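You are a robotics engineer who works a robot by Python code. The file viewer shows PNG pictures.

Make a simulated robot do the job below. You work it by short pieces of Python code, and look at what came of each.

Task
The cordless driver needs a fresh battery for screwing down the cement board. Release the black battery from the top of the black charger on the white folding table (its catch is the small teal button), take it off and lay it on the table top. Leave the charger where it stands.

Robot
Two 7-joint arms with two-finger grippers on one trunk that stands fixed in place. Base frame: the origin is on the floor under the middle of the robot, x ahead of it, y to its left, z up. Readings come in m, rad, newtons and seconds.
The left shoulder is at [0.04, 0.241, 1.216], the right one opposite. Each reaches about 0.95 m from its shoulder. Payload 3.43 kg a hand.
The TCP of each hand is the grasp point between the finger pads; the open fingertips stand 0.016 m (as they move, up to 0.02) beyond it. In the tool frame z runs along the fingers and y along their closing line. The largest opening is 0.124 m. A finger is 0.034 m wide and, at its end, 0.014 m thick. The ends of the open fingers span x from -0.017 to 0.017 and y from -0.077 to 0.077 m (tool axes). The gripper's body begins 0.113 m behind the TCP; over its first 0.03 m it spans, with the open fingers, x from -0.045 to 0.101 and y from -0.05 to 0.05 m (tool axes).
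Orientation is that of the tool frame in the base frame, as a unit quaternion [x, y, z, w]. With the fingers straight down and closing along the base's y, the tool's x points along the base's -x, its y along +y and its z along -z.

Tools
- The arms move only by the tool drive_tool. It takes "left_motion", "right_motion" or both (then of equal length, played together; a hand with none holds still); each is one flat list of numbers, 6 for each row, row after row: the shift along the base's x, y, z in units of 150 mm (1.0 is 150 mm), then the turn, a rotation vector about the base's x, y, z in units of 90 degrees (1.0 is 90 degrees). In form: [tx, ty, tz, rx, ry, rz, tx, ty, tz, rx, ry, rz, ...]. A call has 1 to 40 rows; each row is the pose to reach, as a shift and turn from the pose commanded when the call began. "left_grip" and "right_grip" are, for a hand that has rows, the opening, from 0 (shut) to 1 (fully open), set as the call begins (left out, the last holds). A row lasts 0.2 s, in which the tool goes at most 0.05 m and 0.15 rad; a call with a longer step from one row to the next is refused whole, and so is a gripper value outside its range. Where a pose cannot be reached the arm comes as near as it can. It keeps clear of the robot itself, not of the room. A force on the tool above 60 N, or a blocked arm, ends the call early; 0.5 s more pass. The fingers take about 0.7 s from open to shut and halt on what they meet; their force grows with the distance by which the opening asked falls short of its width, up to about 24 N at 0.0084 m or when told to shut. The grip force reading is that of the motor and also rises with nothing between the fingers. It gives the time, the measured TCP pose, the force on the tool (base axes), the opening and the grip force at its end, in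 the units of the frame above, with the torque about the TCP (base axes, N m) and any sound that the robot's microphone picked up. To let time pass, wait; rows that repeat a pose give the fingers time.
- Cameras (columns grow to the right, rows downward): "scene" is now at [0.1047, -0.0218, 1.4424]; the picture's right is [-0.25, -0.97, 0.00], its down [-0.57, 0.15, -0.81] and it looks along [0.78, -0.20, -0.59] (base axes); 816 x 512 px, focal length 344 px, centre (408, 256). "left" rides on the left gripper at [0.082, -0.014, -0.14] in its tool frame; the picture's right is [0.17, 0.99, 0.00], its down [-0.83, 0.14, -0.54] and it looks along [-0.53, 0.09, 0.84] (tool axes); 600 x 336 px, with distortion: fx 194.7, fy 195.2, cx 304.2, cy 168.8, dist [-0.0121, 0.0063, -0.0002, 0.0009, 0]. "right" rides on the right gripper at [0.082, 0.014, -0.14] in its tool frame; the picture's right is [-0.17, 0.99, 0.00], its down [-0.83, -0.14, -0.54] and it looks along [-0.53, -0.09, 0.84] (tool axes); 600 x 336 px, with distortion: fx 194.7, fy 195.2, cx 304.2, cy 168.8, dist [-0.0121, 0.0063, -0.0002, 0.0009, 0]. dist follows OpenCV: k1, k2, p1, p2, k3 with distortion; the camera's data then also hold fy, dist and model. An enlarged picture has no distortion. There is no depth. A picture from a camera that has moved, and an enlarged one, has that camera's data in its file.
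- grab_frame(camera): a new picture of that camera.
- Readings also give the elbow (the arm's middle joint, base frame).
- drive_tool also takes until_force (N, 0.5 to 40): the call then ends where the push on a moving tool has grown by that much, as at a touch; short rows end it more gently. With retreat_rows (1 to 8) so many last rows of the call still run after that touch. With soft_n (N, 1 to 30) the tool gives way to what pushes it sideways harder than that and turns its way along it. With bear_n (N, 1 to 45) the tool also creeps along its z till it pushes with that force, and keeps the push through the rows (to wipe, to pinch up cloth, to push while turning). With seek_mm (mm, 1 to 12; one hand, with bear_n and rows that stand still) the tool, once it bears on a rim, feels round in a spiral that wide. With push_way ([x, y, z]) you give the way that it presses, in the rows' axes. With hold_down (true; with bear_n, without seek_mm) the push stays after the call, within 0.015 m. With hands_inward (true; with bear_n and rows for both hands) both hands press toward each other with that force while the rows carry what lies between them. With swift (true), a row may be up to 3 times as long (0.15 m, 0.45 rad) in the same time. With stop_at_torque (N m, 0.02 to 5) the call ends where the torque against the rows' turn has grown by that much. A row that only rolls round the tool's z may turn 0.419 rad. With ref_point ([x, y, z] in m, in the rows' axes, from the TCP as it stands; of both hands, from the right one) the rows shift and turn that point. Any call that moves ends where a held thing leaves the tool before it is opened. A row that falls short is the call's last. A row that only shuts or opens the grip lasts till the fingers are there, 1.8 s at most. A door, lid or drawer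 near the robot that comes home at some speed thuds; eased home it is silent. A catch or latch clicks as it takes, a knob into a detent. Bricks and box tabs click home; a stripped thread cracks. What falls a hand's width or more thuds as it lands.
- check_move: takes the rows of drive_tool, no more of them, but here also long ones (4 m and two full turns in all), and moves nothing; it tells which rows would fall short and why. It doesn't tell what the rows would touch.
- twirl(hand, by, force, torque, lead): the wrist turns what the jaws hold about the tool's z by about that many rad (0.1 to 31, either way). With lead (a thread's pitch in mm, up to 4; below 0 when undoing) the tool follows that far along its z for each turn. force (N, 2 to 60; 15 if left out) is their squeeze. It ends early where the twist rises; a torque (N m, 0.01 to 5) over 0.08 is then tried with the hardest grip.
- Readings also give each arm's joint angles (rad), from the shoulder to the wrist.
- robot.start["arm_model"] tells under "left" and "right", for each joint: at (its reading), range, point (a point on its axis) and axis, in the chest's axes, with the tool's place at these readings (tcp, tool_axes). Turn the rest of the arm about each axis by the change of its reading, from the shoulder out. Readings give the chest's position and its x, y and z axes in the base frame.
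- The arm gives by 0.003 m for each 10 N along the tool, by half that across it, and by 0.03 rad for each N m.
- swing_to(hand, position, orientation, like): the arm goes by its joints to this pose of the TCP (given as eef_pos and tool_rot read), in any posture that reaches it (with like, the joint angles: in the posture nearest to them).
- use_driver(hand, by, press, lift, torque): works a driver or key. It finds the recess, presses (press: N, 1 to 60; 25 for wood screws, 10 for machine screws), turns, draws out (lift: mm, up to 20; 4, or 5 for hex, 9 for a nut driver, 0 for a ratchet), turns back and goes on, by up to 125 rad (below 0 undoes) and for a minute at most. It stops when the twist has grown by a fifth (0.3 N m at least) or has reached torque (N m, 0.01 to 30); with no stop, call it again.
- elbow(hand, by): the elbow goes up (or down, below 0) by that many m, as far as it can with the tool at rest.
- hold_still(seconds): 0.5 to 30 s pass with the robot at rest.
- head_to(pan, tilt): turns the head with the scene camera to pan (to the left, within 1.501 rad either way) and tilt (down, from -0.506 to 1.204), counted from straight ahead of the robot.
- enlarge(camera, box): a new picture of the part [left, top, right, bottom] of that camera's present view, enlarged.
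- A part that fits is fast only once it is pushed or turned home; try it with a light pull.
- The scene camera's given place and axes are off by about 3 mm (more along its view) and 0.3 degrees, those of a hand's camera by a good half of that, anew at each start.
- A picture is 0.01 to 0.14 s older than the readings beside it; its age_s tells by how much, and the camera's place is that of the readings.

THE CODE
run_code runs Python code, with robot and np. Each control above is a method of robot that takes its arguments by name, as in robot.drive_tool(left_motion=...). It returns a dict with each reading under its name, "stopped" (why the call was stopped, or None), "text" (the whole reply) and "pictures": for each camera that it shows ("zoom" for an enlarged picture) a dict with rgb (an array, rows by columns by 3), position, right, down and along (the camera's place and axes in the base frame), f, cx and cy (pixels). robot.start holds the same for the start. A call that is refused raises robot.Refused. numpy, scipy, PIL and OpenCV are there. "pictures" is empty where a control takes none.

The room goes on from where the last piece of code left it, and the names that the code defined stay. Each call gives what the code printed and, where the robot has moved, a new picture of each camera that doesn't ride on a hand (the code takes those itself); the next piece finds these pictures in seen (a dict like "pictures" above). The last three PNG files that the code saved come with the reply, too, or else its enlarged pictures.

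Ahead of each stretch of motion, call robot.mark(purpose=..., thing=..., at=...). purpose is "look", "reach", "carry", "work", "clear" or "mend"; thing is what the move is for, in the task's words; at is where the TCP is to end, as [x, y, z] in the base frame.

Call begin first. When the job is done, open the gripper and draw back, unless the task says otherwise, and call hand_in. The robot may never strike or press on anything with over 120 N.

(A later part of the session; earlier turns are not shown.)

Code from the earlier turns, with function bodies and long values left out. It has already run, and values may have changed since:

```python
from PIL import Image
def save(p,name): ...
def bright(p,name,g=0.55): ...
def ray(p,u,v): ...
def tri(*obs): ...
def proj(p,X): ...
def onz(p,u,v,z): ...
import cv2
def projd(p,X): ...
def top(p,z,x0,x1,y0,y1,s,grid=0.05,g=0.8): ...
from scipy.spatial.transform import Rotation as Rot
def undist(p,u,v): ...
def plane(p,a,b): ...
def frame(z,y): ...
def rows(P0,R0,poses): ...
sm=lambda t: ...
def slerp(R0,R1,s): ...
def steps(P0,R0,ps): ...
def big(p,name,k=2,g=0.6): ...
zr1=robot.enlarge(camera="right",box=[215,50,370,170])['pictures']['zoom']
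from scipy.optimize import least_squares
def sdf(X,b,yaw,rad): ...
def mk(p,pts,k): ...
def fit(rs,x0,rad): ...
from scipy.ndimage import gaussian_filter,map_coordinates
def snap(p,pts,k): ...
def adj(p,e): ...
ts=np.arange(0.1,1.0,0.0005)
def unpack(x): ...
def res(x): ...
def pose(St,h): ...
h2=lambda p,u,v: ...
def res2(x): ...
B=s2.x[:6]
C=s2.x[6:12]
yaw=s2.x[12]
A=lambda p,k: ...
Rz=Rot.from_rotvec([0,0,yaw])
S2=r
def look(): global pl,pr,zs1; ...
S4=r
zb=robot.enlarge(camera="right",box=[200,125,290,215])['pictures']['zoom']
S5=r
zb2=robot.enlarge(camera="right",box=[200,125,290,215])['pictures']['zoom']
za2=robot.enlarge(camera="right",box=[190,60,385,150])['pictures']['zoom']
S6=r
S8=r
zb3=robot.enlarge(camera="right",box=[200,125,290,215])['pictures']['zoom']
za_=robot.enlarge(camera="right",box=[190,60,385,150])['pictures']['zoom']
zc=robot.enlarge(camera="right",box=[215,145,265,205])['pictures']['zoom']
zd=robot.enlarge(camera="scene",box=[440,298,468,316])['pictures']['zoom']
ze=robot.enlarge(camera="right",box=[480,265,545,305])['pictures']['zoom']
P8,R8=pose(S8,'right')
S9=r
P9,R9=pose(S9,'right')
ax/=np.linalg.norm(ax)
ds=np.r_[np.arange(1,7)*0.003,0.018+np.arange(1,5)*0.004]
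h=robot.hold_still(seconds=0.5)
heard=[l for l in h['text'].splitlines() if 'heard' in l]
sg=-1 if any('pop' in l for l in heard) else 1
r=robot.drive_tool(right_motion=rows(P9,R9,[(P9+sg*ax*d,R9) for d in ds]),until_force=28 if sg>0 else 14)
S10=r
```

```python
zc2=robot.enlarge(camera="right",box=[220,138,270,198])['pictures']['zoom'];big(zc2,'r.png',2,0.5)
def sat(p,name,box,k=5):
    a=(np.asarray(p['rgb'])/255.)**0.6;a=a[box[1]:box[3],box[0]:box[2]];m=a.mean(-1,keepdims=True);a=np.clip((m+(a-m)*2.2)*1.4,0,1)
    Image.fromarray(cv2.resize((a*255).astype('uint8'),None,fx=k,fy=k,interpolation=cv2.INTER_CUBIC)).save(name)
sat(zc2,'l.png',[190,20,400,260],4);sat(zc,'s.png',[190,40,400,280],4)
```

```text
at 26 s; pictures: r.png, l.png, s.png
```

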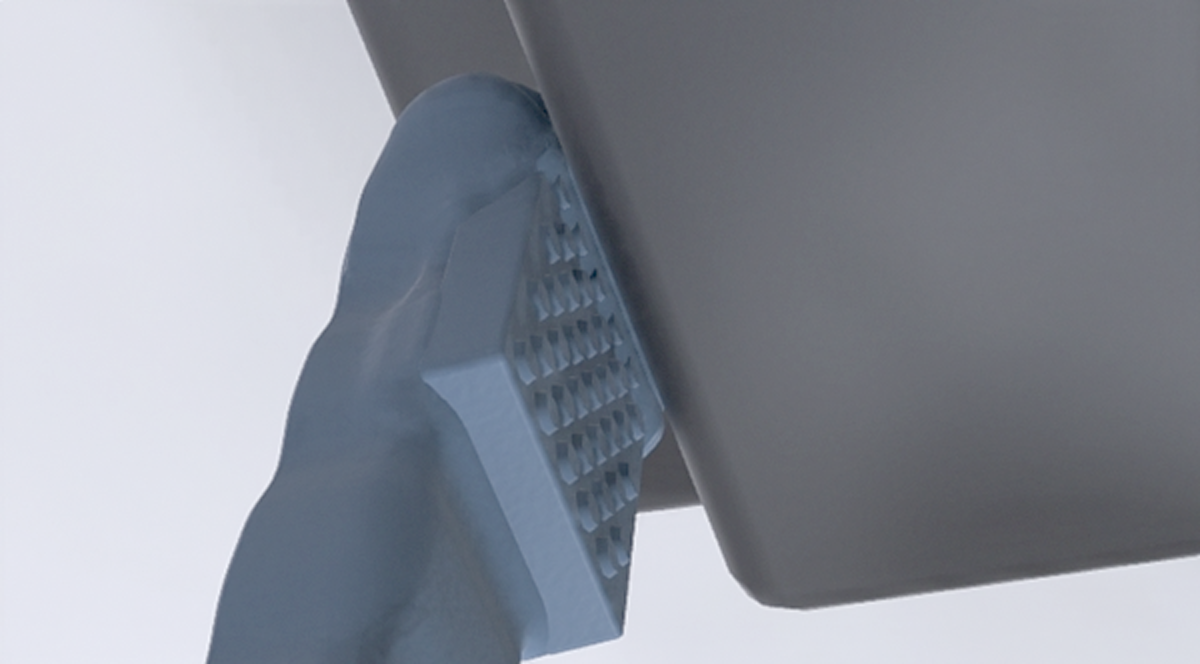

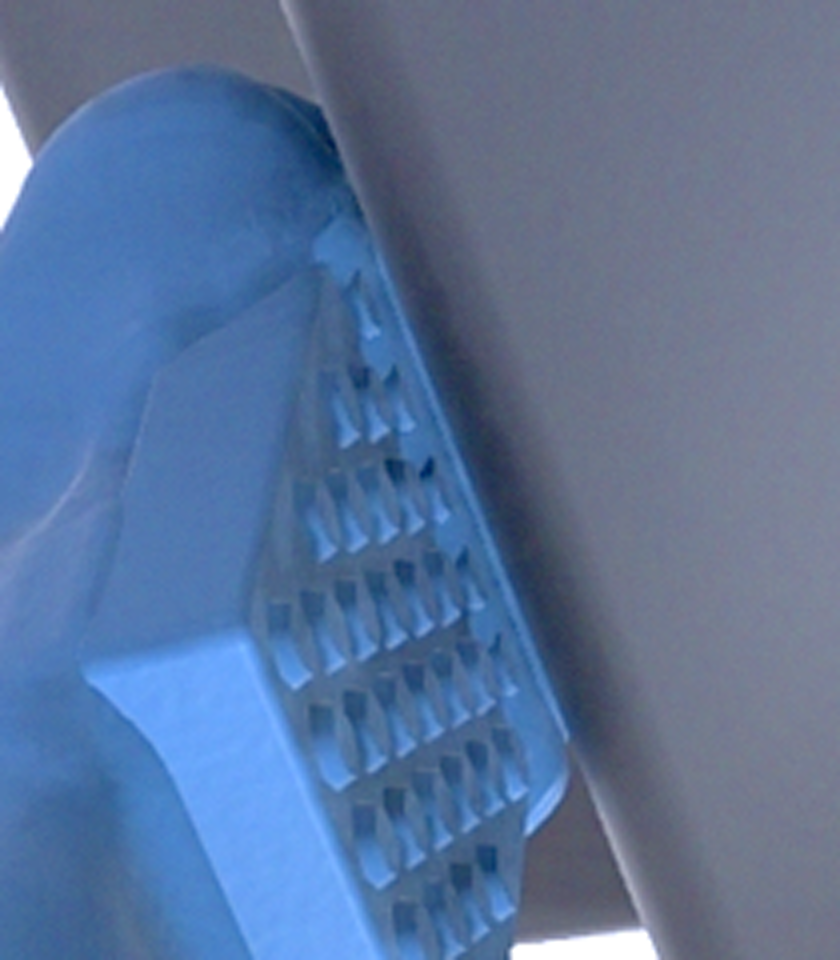

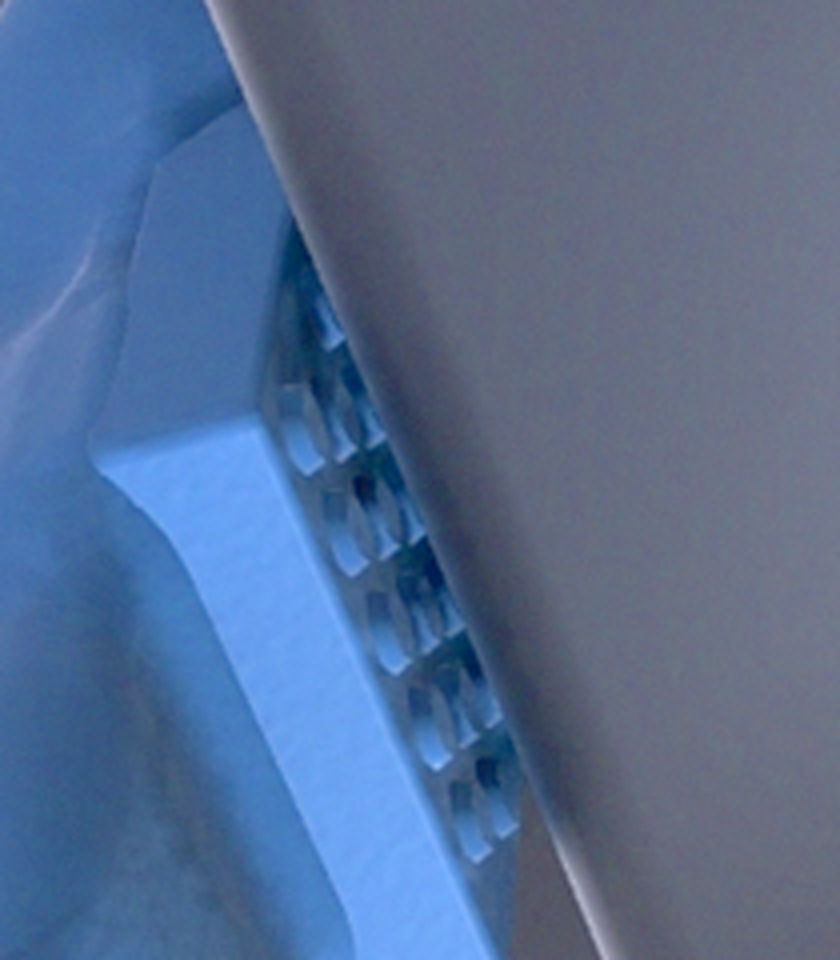

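```python
zf=robot.enlarge(camera="right",box=[200,58,385,198])['pictures']['zoom']
P10,R10=pose(S10,'right')
c0=np.array([(B[0]+B[1])/2,(B[2]+B[3])/2,(B[4]+B[5])/2]);hb=np.array([B[1]-B[0],B[3]-B[2],B[5]-B[4]])/2
def to_zoom(p,z,pts): return [tuple(proj(z,(lambda o,d:o+d)(*ray(p,*h2(p,u,v))))) for u,v in pts]
pts=snap(zf,to_zoom(pr,zf,[(520,211),(690,183),(474,280),(510,370),(545,380),(710,360),(735,230),(734,345),(480,231),(720,191)]),1)
q=A(zf,'R')
def f(x):
    b=np.stack([c0+x[:3]-hb,c0+x[:3]+hb],1).ravel()
    return [1000*sdf(o+ts[:,None]*d,b,x[3],0.0067).min() for o,d in [ray(q,*p) for p in pts]]
sx=least_squares(f,[0.011,-0.003,0,0.03],x_scale=0.003);print(sx.x.round(4),np.round(sx.fun,1))
cN=c0+sx.x[:3];RN=Rot.from_rotvec([0,0,sx.x[3]])
print('battery centre in tool',R10.inv().apply(cN-P10).round(4))
print('button in battery frame',[Rz.inv().apply(np.array(b)-c0).round(4) for b in ([0.6786,-0.3037,0.8206],[0.6785,-0.2722,0.8205])],hb)
k=4;box=[190,10,400,260]
a=(np.asarray(zc2['rgb'])/255.)**0.55;a=a[box[1]:box[3],box[0]:box[2]];im=cv2.resize((np.clip(a*1.3,0,1)*255).astype('uint8'),None,fx=k,fy=k,interpolation=cv2.INTER_CUBIC)
for d,col in [(0,(255,0,0)),(0.001,(255,160,0)),(0.002,(255,255,0)),(0.0033,(0,255,0))]:
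    for yy in (-0.016,0.016):
        uv=(proj(A(zc2,'R'),cN+RN.apply([hb[0]+d,yy,0.0148]))-box[:2]+0.5)*k
        cv2.circle(im,tuple(int(v) for v in uv),3,col,-1)
Image.fromarray(im).save('l.png')
```

```text
[ 0.0127 -0.0058 -0.0016  0.0381] [ 0.   0.2 -0.3 -0.1  0.1  0.4 -0.4 -0.   0.1  0.2]
battery centre in tool [0.0026 0.0002 0.0238]
button in battery frame [array([ 0.0559, -0.0162,  0.0149]), array([0.0565, 0.0153, 0.0148])] [0.05286154 0.03595182 0.02119755]
at 26 s; pictures: l.png
```

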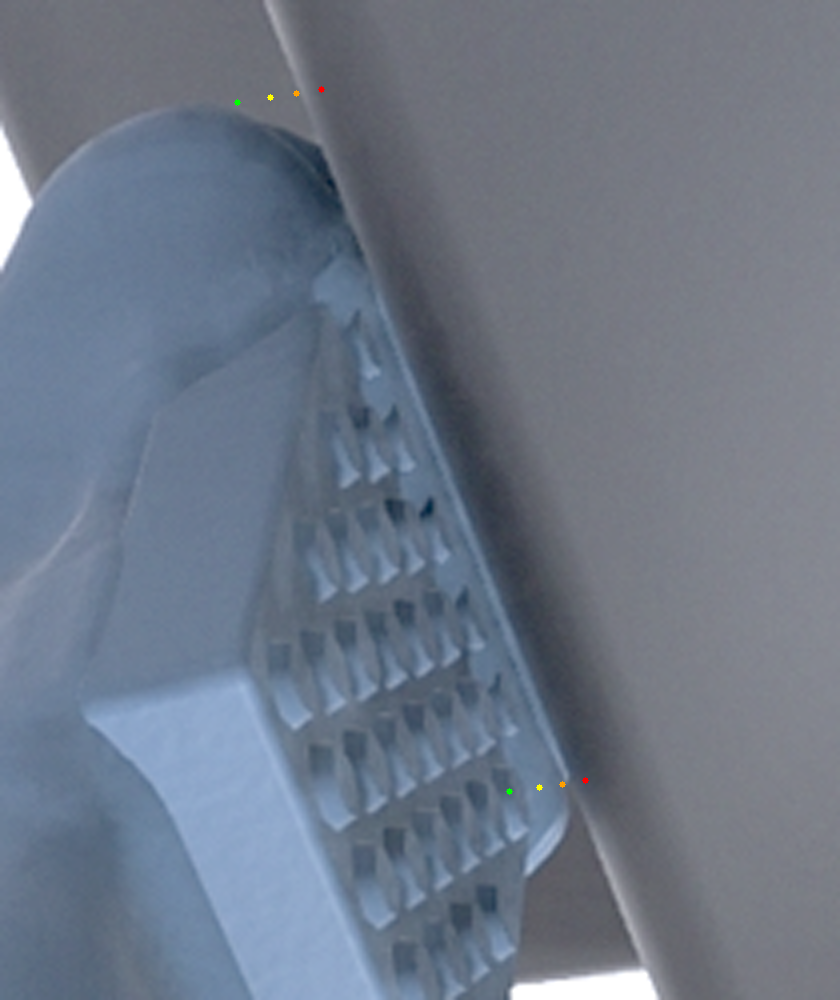

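```python
def brief(r):
    print(r['time_s'],'R',r['right_eef_pos'],r['right_ft_force'],r['right_torque'],r['right_grip_width'],'L',r['left_ft_force'],[l for l in r['text'].splitlines() if 'heard' in l or 'pressing' in l],r['stopped'])
robot.mark(purpose="mend",thing="black battery (grip anew on its teal button)",at=[float(v) for v in P10+[0,-0.002,-0.013]])
r=robot.drive_tool(right_motion=rows(P10,R10,[(P10+np.array([0,-0.002,-0.013])*s_,R10) for s_ in (0,0.15,0.6,1)]),right_grip=1.0);brief(r);S11=r
zo=robot.enlarge(camera="right",box=[200,125,290,215])['pictures']['zoom'];big(zo,'l.png',2,0.55)
robot.mark(purpose="work",thing="teal button of the black battery",at=[float(v) for v in r['right_eef_pos']])
r=robot.drive_tool(right_motion=[0]*6,right_grip=0.0);brief(r);S12=r
zb4=robot.enlarge(camera="right",box=[200,125,290,215])['pictures']['zoom'];big(zb4,'r.png',2,0.55)
za4=robot.enlarge(camera="right",box=[190,55,385,205])['pictures']['zoom']
```

```text
27.2 R [0.634, -0.2942, 0.8152] [0.2, -0.2, -0.8] [0.01, -0.03, 0.0] 0.1242 L [7.7, -1.1, 25.1] ['left_still pressing with: 25'] None
29.0 R [0.6346, -0.2927, 0.8162] [1.5, -1.8, 2.4] [-0.07, -0.24, -0.04] 0.1119 L [6.0, -0.5, 25.4] ['left_still pressing with: 25', 'heard: click'] None
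at 29 s; pictures: scene, l.png, r.png
```

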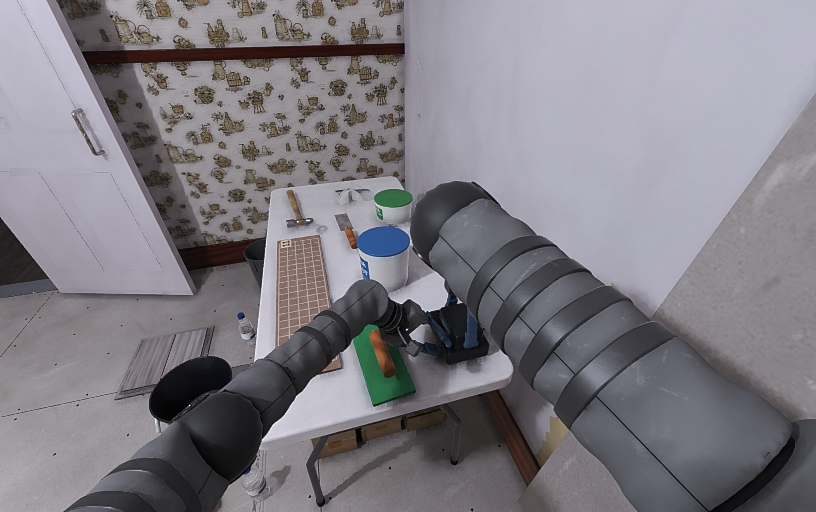

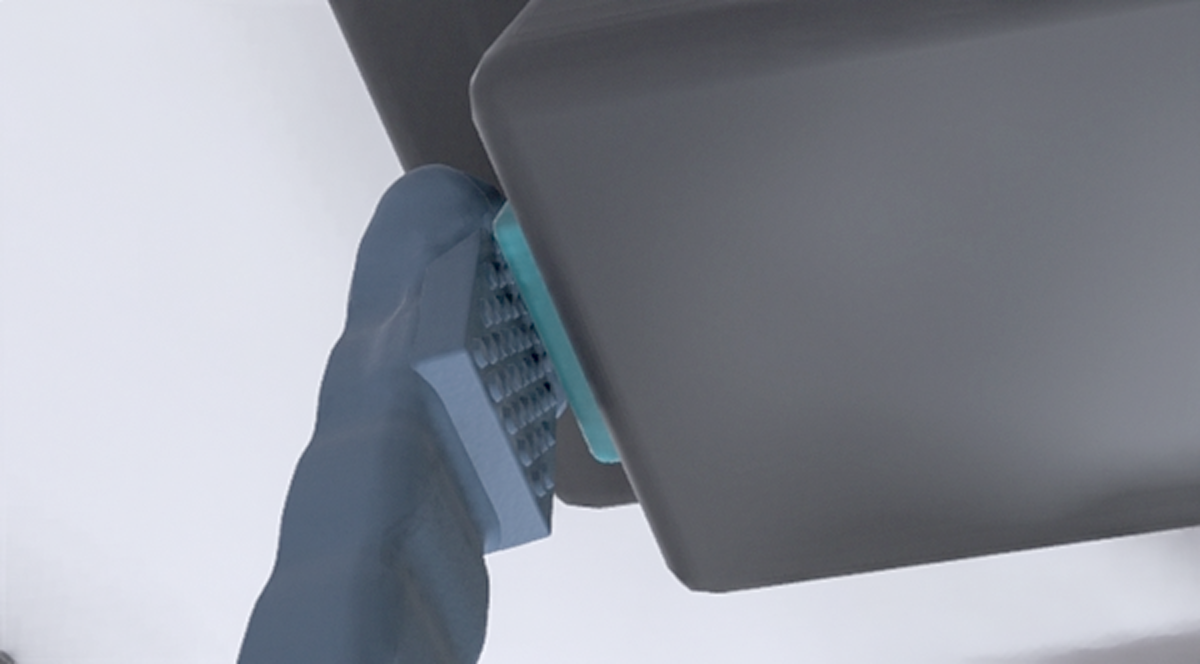

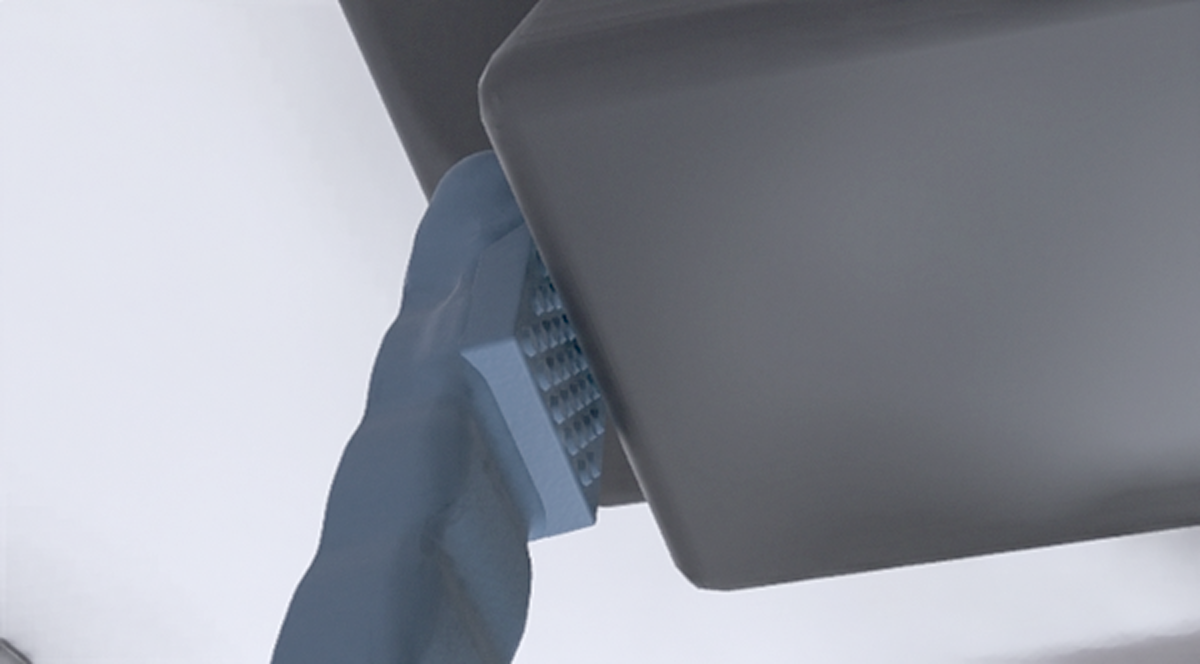

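```python
P12,R12=pose(S12,'right')
ax=-R12.apply([0,1,0]);ax[2]=0;ax/=np.linalg.norm(ax)
robot.mark(purpose="work",thing="black battery (slide it off the charger)",at=[float(v) for v in P12+0.010*ax])
r=robot.drive_tool(right_motion=rows(P12,R12,[(P12+ax*d,R12) for d in np.arange(1,6)*0.002]),until_force=34);brief(r);S13=r
zb5=robot.enlarge(camera="right",box=[200,125,290,215])['pictures']['zoom'];big(zb5,'r.png',2,0.55)
za5=robot.enlarge(camera="right",box=[190,55,385,205])['pictures']['zoom'];big(za5,'l.png',2,0.55);big(za4,'s.png',2,0.55)
```

```text
30.5 R [0.636, -0.2939, 0.816] [-26.2, 1.1, 12.5] [-0.17, -0.95, 0.5] 0.1119 L [14.4, -0.8, 22.9] ['left_still pressing with: 25'] None
at 30 s; pictures: scene, r.png, l.png, s.png
```

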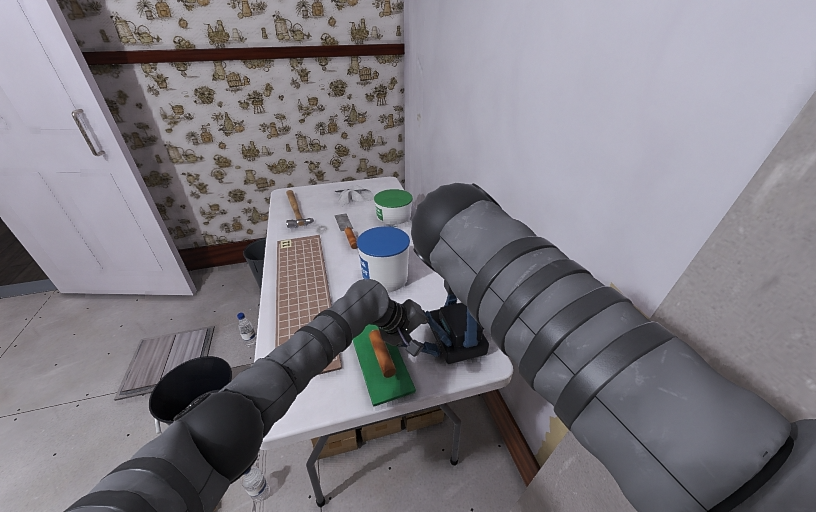

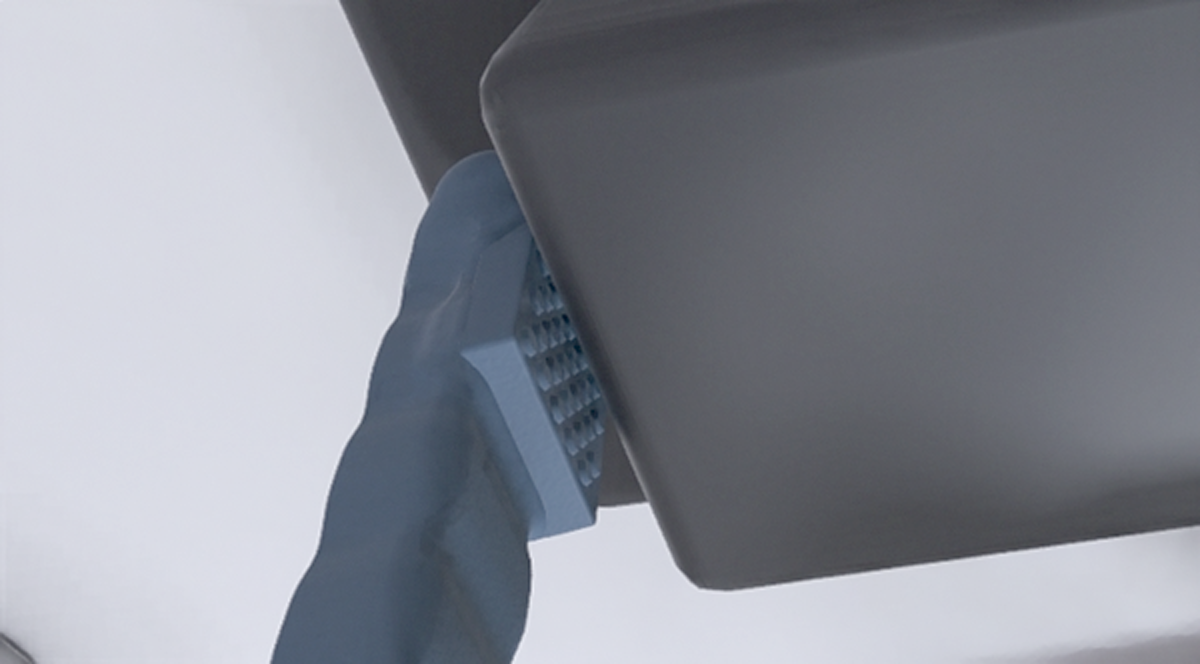

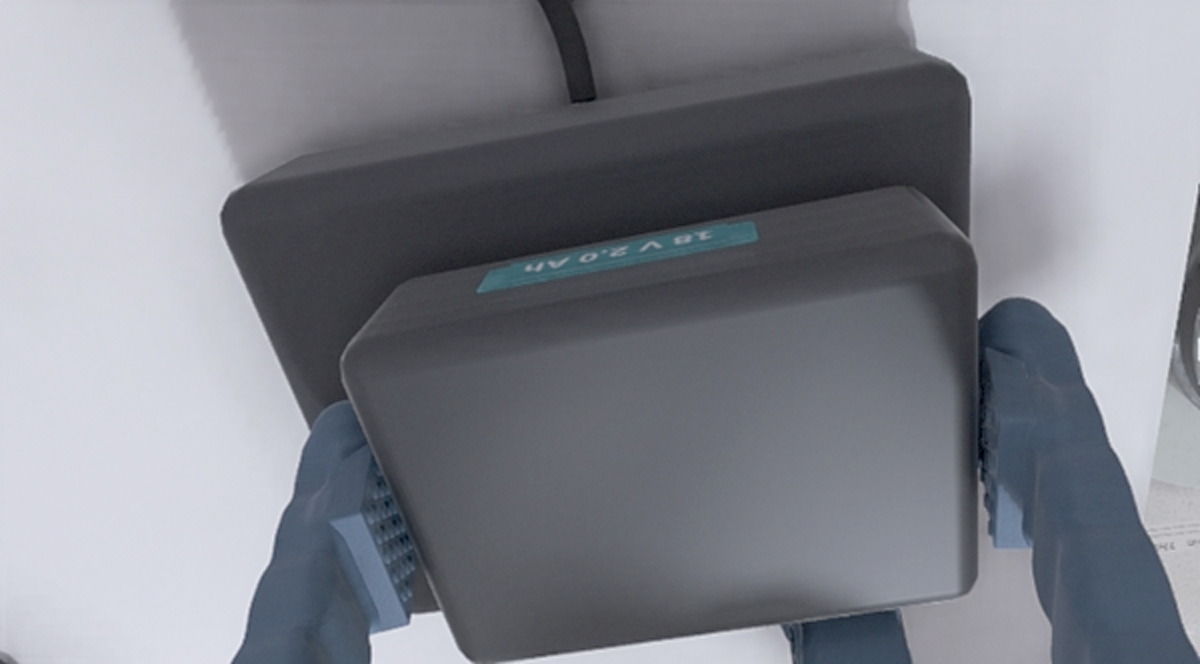

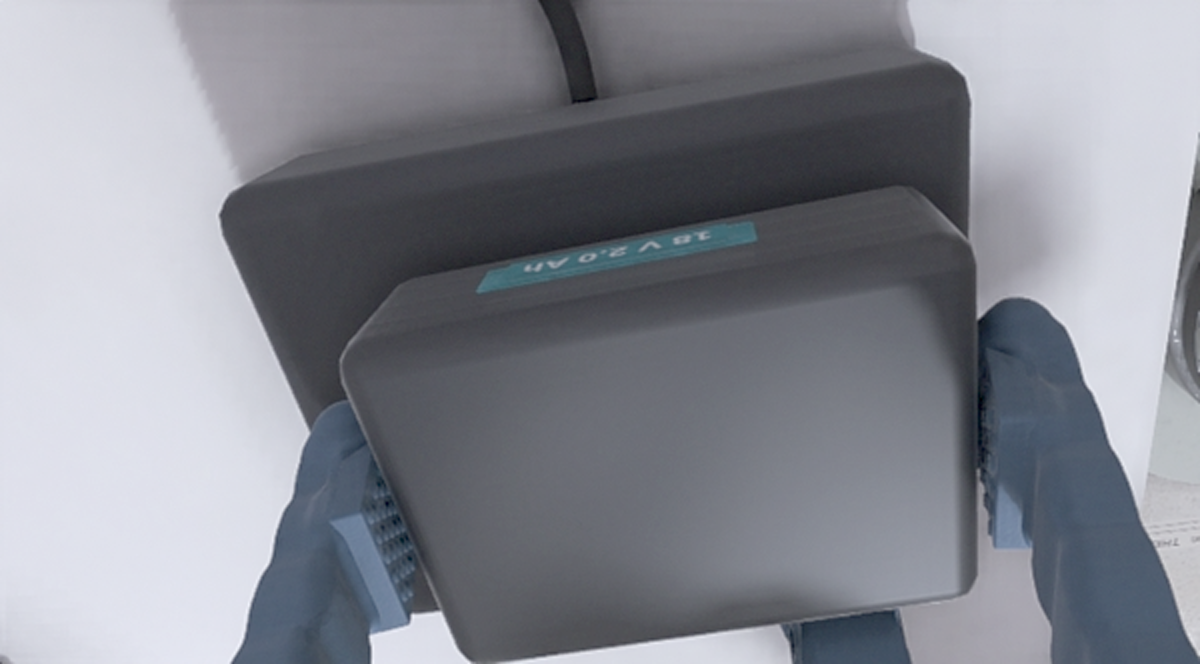

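```python
from scipy.spatial import ConvexHull
cC=np.array([(C[0]+C[1])/2,(C[2]+C[3])/2,(C[4]+C[5])/2]);hc=np.array([C[1]-C[0],C[3]-C[2],C[5]-C[4]])/2
rel0=Rz.inv().apply(c0-cC);print('rel0',rel0.round(4))
def sdfl(X,h,rad=0.0067):
    q=np.abs(X)-(h-rad);return np.linalg.norm(np.maximum(q,0),axis=-1)+np.minimum(q.max(-1),0)-rad
sph=np.random.RandomState(0).randn(1500,3);sph/=np.linalg.norm(sph,axis=1,keepdims=True)
def outline(q,c,R,h):
    X=np.concatenate([np.array([a,b,d])*(h-0.0067)+0.0067*sph for a in(-1,1) for b in(-1,1) for d in(-1,1)])
    uv=proj(q,c+R.apply(X));H=uv[ConvexHull(uv).vertices];out=[]
    for a,b in zip(H,np.roll(H,-1,0)):
        L=np.linalg.norm(b-a)
        if L>18:
            for t in np.arange(4,L-3,5): out.append((a+(b-a)*t/L,np.array([(b-a)[1],-(b-a)[0]])/L))
    return H,out
def fitpair(p,cb,yw):
    q=A(p,'R');rgb=np.asarray(p['rgb'])/255.;g=gaussian_filter(rgb.mean(-1)**0.55,0.9);gy,gx=np.gradient(g)
    blue=cv2.dilate((gaussian_filter(rgb[...,2]-rgb[...,0],1.5)/(gaussian_filter(rgb[...,2],1.5)+0.02)>0.25).astype('uint8'),np.ones((13,13),'uint8'))
    x=np.r_[cb,0,0,yw,0,0,0];tt=np.arange(0.08,0.4,0.0005)
    def P(x):
        R=Rot.from_rotvec(x[3:6]);return [(x[:3],R,hb),(x[:3]-R.apply(rel0+x[6:9]),R,hc)]
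    for it,w in enumerate((12,6,3,2.5)):
        ob=[];Hb=None
        for k,(c,R,h) in enumerate(P(x)):
            H,ol=outline(q,c,R,h);ds_=[]
            if k==0:Hb=H.astype('float32')
            for uv,n in ol:
                if not(6<uv[0]<g.shape[1]-7 and 6<uv[1]<g.shape[0]-7) or blue[int(uv[1]),int(uv[0])]:continue
                if k==1 and cv2.pointPolygonTest(Hb,tuple(map(float,uv)),True)>-8:continue
                s_=np.arange(-w,w+.01,0.1);co=[uv[1]+s_*n[1],uv[0]+s_*n[0]]
                m=np.abs(map_coordinates(gx,co,order=3,prefilter=False)*n[0]+map_coordinates(gy,co,order=3,prefilter=False)*n[1])
                ds_.append(ray(q,*(uv+n*s_[m.argmax()]))[1])
            ob.append(q['position']+np.array(ds_)[:,None,:]*tt[None,:,None])
        def f(x):
            return np.concatenate([1000*sdfl((X-c)@R.as_matrix(),h).min(1) for X,(c,R,h) in zip(ob,P(x))]+[x[6:9]*(3000 if it<2 else 30)])
        s_=least_squares(f,x,x_scale=0.003,loss='soft_l1',f_scale=0.15);x=s_.x
    return x,np.median(np.abs(s_.fun))
za6=robot.enlarge(camera="right",box=[190,60,385,150])['pictures']['zoom']
for nm,p,cb,yw in [('start',zr1,c0,yaw),('after pop',za2,[0.625,-0.291,0.805],0.028),('after -x',za_,[0.621,-0.292,0.805],0.0),('tip grip',zf,cN,0.038),('regrip',za4,cN,0.035),('pulling',za5,cN+[0.0015,-0.001,0],0.04),('pulling b',za6,cN+[0.0015,-0.001,0],0.04)]:
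    x,e=fitpair(p,np.array(cb),yw);print(nm,x[:6].round(4),'rel mm',(1000*x[6:]).round(2),round(e,3))
```

```text
rel0 [-0.0118  0.0003  0.0438]
start [ 0.6221 -0.289   0.806   0.0033  0.0027  0.0229] rel mm [-0.74 -3.2   0.59] 0.042
after pop [ 0.6268 -0.292   0.8057  0.0137  0.0205  0.0312] rel mm [-0.74 -3.06 -1.26] 0.03
after -x [ 0.6205 -0.2934  0.8039 -0.0547 -0.0303 -0.0409] rel mm [-0.1  -5.73  1.41] 0.371
tip grip [ 0.6359 -0.2956  0.8057  0.0617 -0.0285  0.0224] rel mm [ 2.38 -0.82 -0.39] 0.108
regrip [ 0.6356 -0.2923  0.8049  0.0024  0.0014  0.0437] rel mm [ 0.83  2.04 -0.48] 0.175
pulling [ 0.6379 -0.2927  0.8056 -0.0372 -0.0186  0.0411] rel mm [1.04 0.21 1.95] 0.322
pulling b [ 0.6382 -0.2924  0.8035 -0.005  -0.0783  0.0241] rel mm [4.16 0.01 0.13] 0.08
at 30 s; pictures: 098_zoom.png
```

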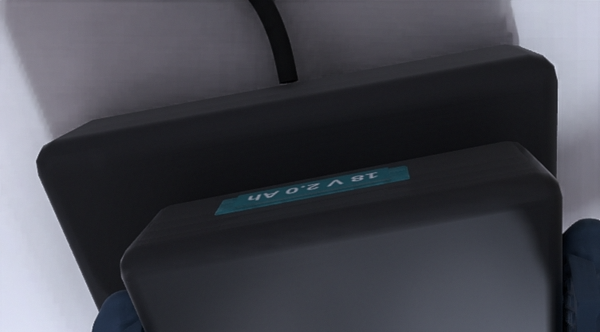

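```python
def edge(p,a,b,n=14,w=5):
    g=gaussian_filter((np.asarray(p['rgb']).mean(-1)/255.)**0.55,0.8);a=np.array(a)/2;b=np.array(b)/2;out=[]
    for t in np.linspace(0,1,n):
        u,v=a+(b-a)*t;v=round(v);us=np.arange(int(u)-w,int(u)+w+1);d=np.abs(np.diff(g[v,us]));i=int(np.clip(d.argmax(),1,len(d)-2))
        out.append((us[i]+0.5+0.5*(d[i-1]-d[i+1])/(d[i-1]-2*d[i]+d[i+1]),v))
    return out
sets={'start':(zr1,[((376,340),(384,368)),((447,560),(462,600)),((940,260),(947,470))],[((245,240),(350,520)),((938,95),(941,190))]),
'after pop':(za2,[((222,562),(230,582)),((1149,420),(1147,445))],[((55,375),(170,620)),((1132,170),(1128,350))]),
'after -x':(za_,[((219,562),(227,582)),((1147,420),(1145,445))],[((55,375),(170,620)),((1128,170),(1124,350))]),
'regrip':(za4,[((342,380),(349,398)),((425,575),(455,640)),((975,275),(976,310)),((976,490),(976,570))],[((225,235),(305,415)),((970,105),(969,220))]),
'pulling':(za5,[((343,380),(350,398)),((426,575),(456,640)),((976,275),(977,310)),((977,490),(977,570))],[((226,235),(306,415)),((971,105),(970,220))])}
tt=np.arange(0.08,0.4,0.0002)
for nm,(p,eb,ec) in sets.items():
    q=A(p,'R');ob=[q['position']+np.array([ray(q,*uv)[1] for e in es for uv in edge(p,*e)])[:,None,:]*tt[None,:,None] for es in (eb,ec)]
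    def f(x):
        M=Rot.from_rotvec([0,0,x[4]]).as_matrix()
        return np.concatenate([1000*sdfl((X-[x[2*k],-0.291,x[2*k+1]])@M,h*[1,2,1]).min(1) for k,(X,h) in enumerate(zip(ob,(hb,hc)))])
    s_=least_squares(f,[0.628,0.8057,0.64,0.762,0.02],x_scale=0.003,loss='soft_l1',f_scale=0.1);x=s_.x
    print(nm,x.round(4),'dx %.2f dz %.2f'%(1000*(x[0]-x[2]),1000*(x[1]-x[3])),np.median(np.abs(s_.fun)).round(3))
```

```text
start [0.6221 0.8064 0.6345 0.7616 0.0226] dx -12.37 dz 44.85 0.016
after pop [0.6267 0.8048 0.6383 0.762  0.031 ] dx -11.55 dz 42.84 0.009
after -x [0.6211 0.8047 0.6327 0.7616 0.0026] dx -11.59 dz 43.09 0.012
regrip [0.6356 0.8044 0.6464 0.7615 0.0464] dx -10.78 dz 42.91 0.047
pulling [0.6382 0.8047 0.6491 0.7618 0.0527] dx -10.90 dz 42.92 0.038
at 30 s; pictures: none, as the robot has not moved
```

```python
import glob
fs=sorted(glob.glob('[0-9][0-9][0-9]_*.png'))
print([(f,Image.open(f).size) for f in fs]);print(Image.open(fs[-1]).info)
```

```text
[]
Traceback (most recent call last):
  File "code31", line 4, in <module>
    print([(f,Image.open(f).size) for f in fs]);print(Image.open(fs[-1]).info)
                                                                 ~~^^^^
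IndexError: list index out of range
at 30 s; pictures: none, as the robot has not moved
```

```python
zs2=robot.enlarge(camera="scene",box=[415,295,505,375])['pictures']['zoom'];bright(zs2,'s.png')
zl2=robot.enlarge(camera="left",box=[195,72,345,240])['pictures']['zoom'];big(zl2,'l.png',2,0.55)
zl3=robot.enlarge(camera="left",box=[225,75,335,150])['pictures']['zoom'];big(zl3,'r.png',2,0.45)
print([ (k,list(v['pictures'].keys())) for k,v in dict(S2=S2,S4=S4,S5=S5,S6=S6).items()])
```

```text
[('S2', []), ('S4', []), ('S5', []), ('S6', [])]
at 30 s; pictures: s.png, l.png, r.png
```

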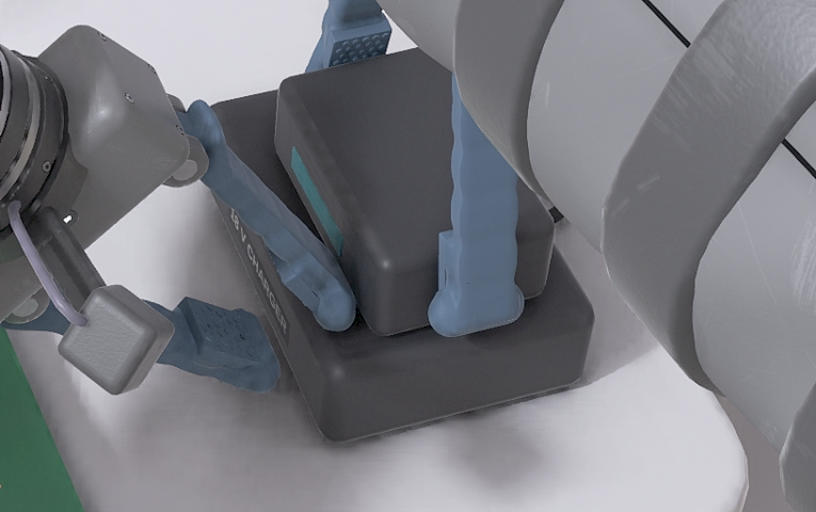

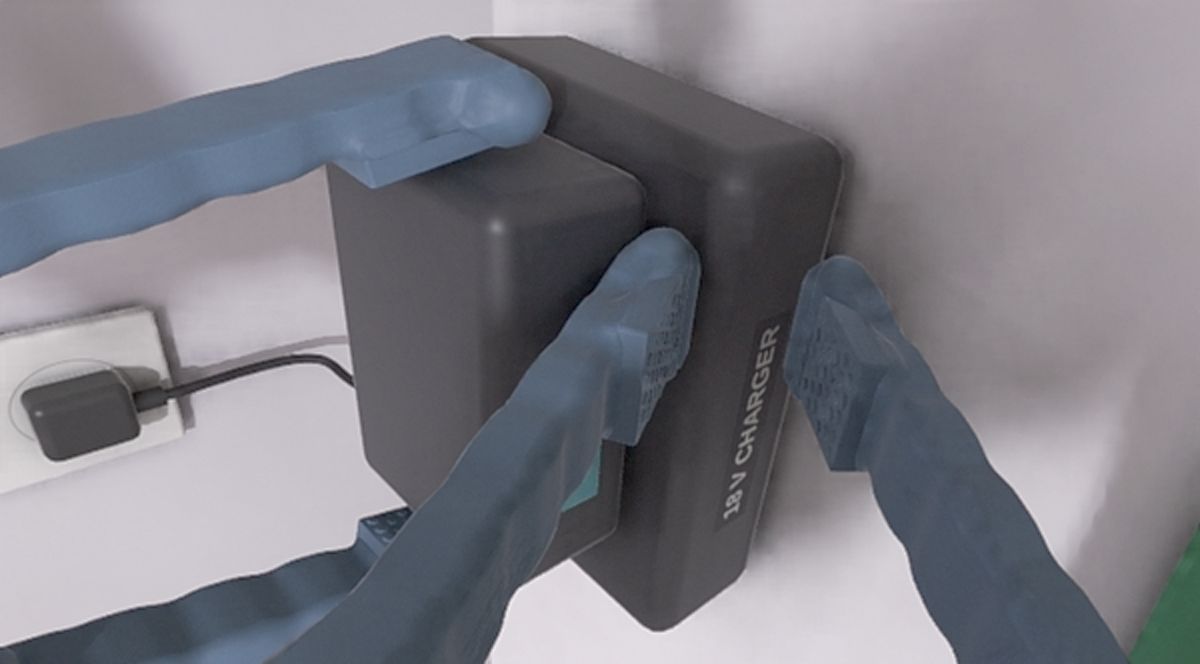

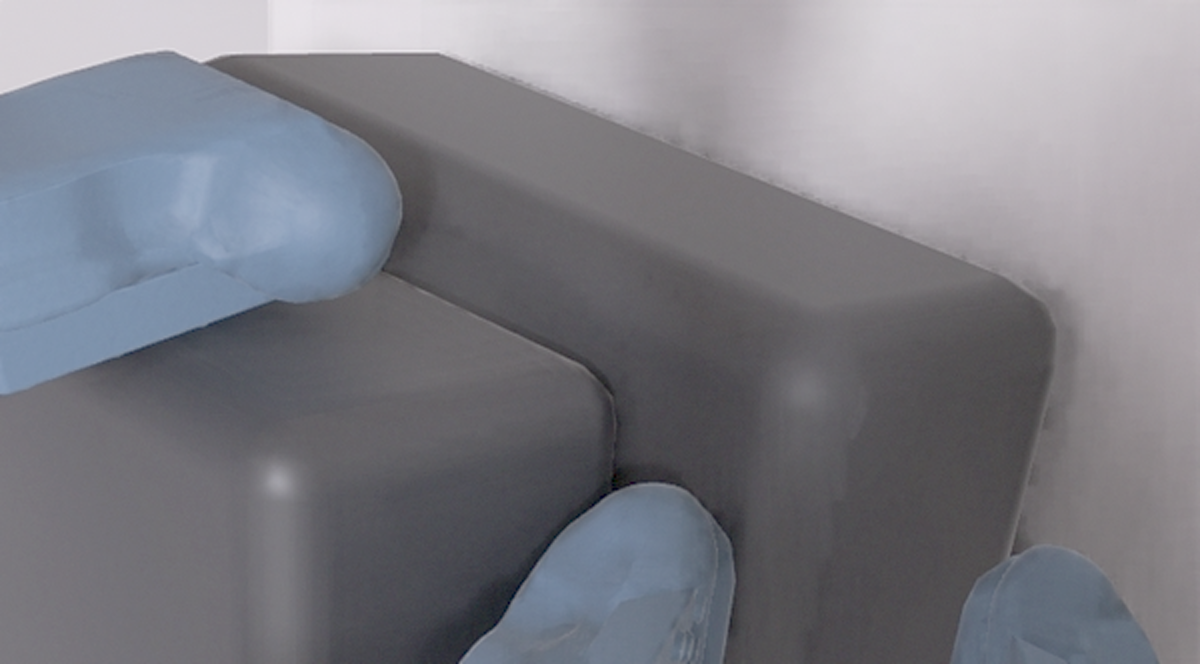

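```python
def nudge(d,rv=(0,0,0),n=3,**kw):
    m=[]
    for i in range(1,n+1): m+=[float(v) for v in np.r_[np.array(d)*i/n/0.15,np.array(rv)*i/n/(np.pi/2)]]
    r=robot.drive_tool(right_motion=m,**kw);brief(r);return r
robot.mark(purpose="work",thing="black battery (slide it off the charger)",at=[0.645,-0.294,0.816])
S14=nudge([0.001,0,0.005],[-0.004,-0.026,0.008],n=4)
za7=robot.enlarge(camera="right",box=[190,55,385,205])['pictures']['zoom'];big(za7,'l.png',2,0.55)
```

```text
31.7 R [0.6363, -0.2938, 0.8161] [-17.7, -3.2, -1.3] [0.15, 0.11, 0.17] 0.1119 L [11.3, -0.6, 24.9] ['left_still pressing with: 25'] None
at 32 s; pictures: scene, l.png
```

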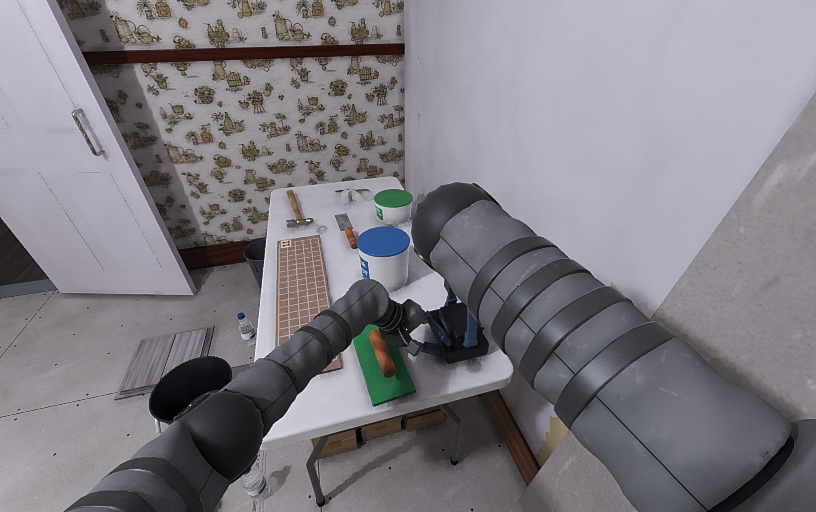

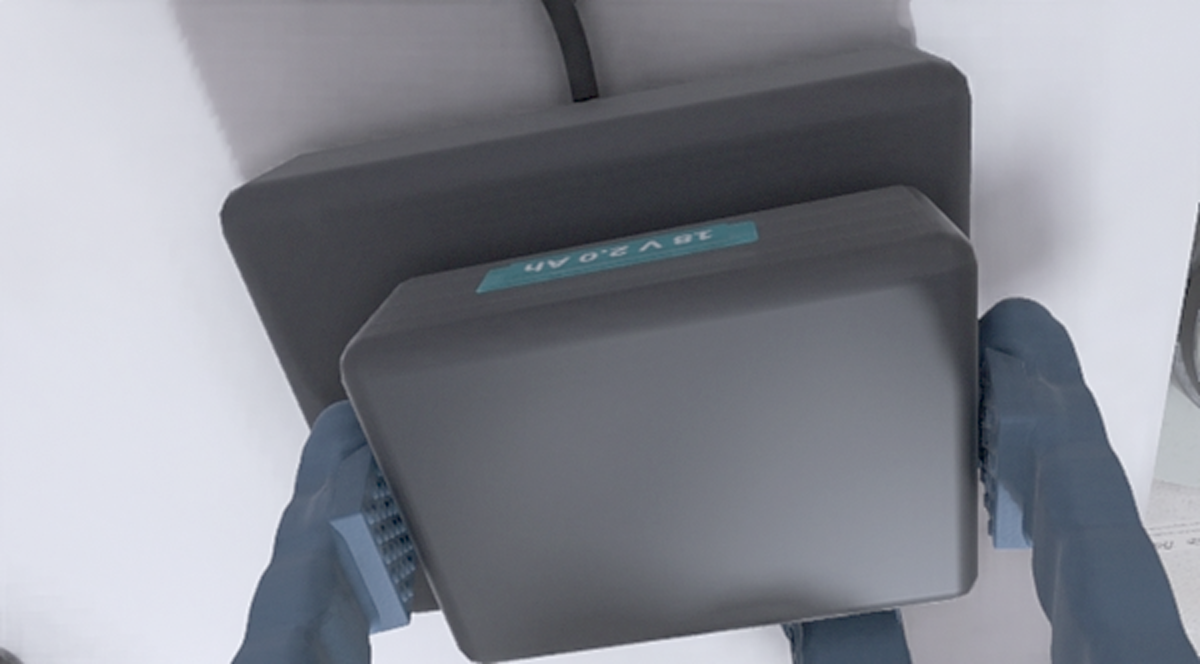

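```python
robot.mark(purpose="work",thing="black battery (take it off the charger)",at=[0.635,-0.294,0.821])
S15=nudge([-0.0072,-0.0008,-0.0036],[0.002,0.0175,0.003],n=3)
S16=nudge([0.0017,0,0.0044],[0,-0.0035,0],n=4)
za7=robot.enlarge(camera="right",box=[190,55,385,205])['pictures']['zoom'];big(za7,'l.png',2,0.55)
zl4=robot.enlarge(camera="left",box=[225,75,335,150])['pictures']['zoom'];big(zl4,'r.png',2,0.45)
```

```text
32.8 R [0.6359, -0.2937, 0.8161] [-0.4, -0.7, -1.5] [0.03, 0.06, -0.07] 0.1119 L [9.1, -1.2, 25.3] ['left_still pressing with: 25'] None
33.9 R [0.6382, -0.2939, 0.8192] [-0.1, -0.2, -3.2] [-0.01, 0.01, -0.01] 0.1119 L [7.4, -0.6, 24.9] ['left_still pressing with: 25', 'heard: pop'] None
at 34 s; pictures: scene, l.png, r.png
```

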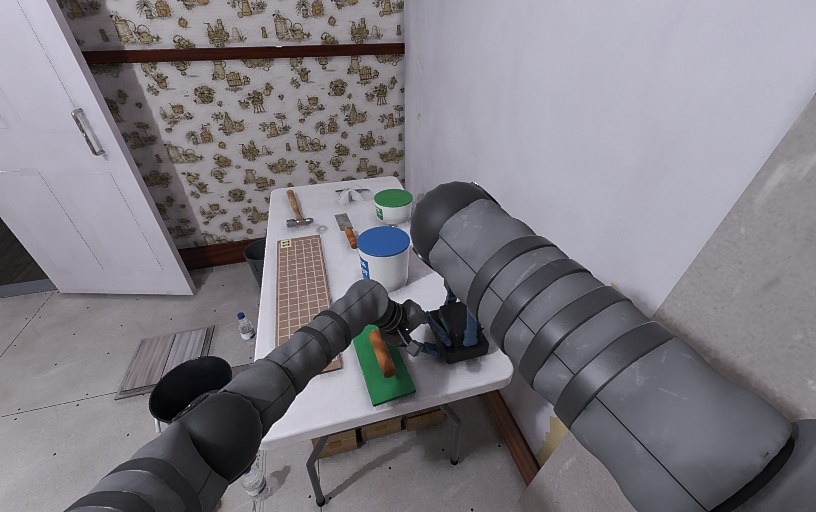

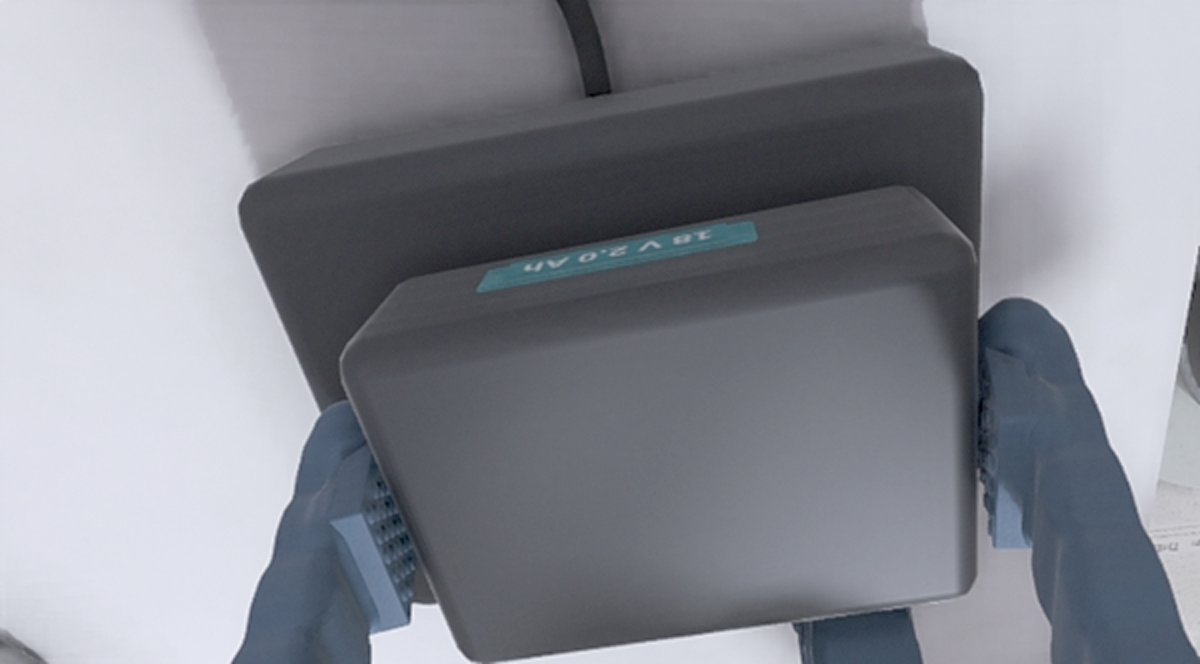

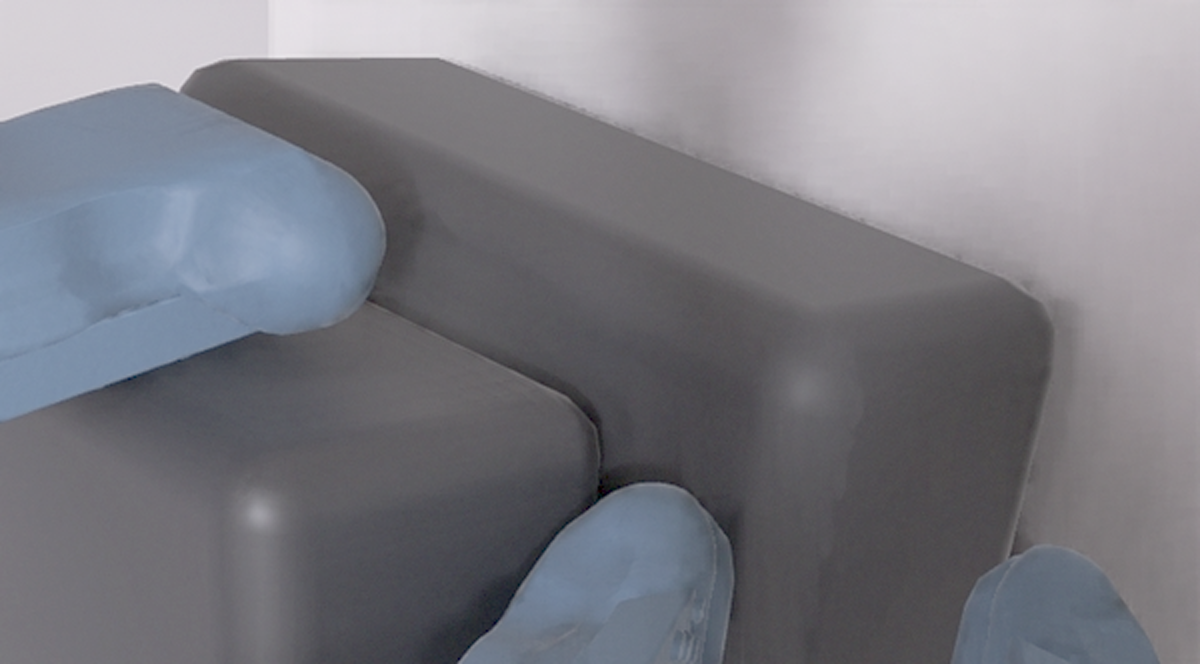

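```python
P16,R16=pose(S16,'right')
robot.mark(purpose="carry",thing="black battery",at=[float(v) for v in P16+[0.003,0,0.04]])
r=robot.drive_tool(right_motion=rows(P16,R16,[(P16+np.array([0.003,0,0.04])*i/8,R16) for i in range(1,9)]),until_force=8);brief(r);S17=r
print(r['text'])
look()
```

```text
36.3 R [0.6412, -0.2933, 0.8597] [0.0, 0.2, -3.7] [-0.01, -0.03, -0.01] 0.1119 L [8.7, -0.2, 25.5] ['left_still pressing with: 25'] None
time_s: 36.3
left_eef_pos: [0.6052, -0.2277, 0.7878]
left_tool_rot: [-0.015, 0.933, -0.36, 0.007]
left_ft_force: [8.7, -0.2, 25.5]
left_still pressing with: 25
left_torque: [-0.57, -0.02, 0.26]
left_grip_width: 0.0223
left_grip_force: 7.7
left_joint angles: [1.007, -0.194, -1.11, 0.641, 1.717, -1.121, 0.853]
left_elbow: [0.3481, 0.1409, 1.0329]
right_eef_pos: [0.6412, -0.2933, 0.8597]
right_tool_rot: [0.719, -0.695, 0.009, -0.002]
right_ft_force: [0.0, 0.2, -3.7]
right_torque: [-0.01, -0.03, -0.01]
right_grip_width: 0.1119
right_grip_force: 23.7
right_joint angles: [1.806, -0.314, 2.416, 1.21, 0.698, 1.129, 0.611]
right_elbow: [0.3923, -0.1509, 1.2745]
right joints allow a turn about the tool's z of: [2.443, -3.665]
chest position: [-0.0013, 0.001, 1.2166]
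chest axes: [[1.0, 0.0, 0.0004], [0.0, 1.0, -0.0003], [-0.0004, 0.0003, 1.0]]
head pan, tilt: [-0.251, 0.63]
at 36 s; pictures: scene, l.png, r.png, s.png
```

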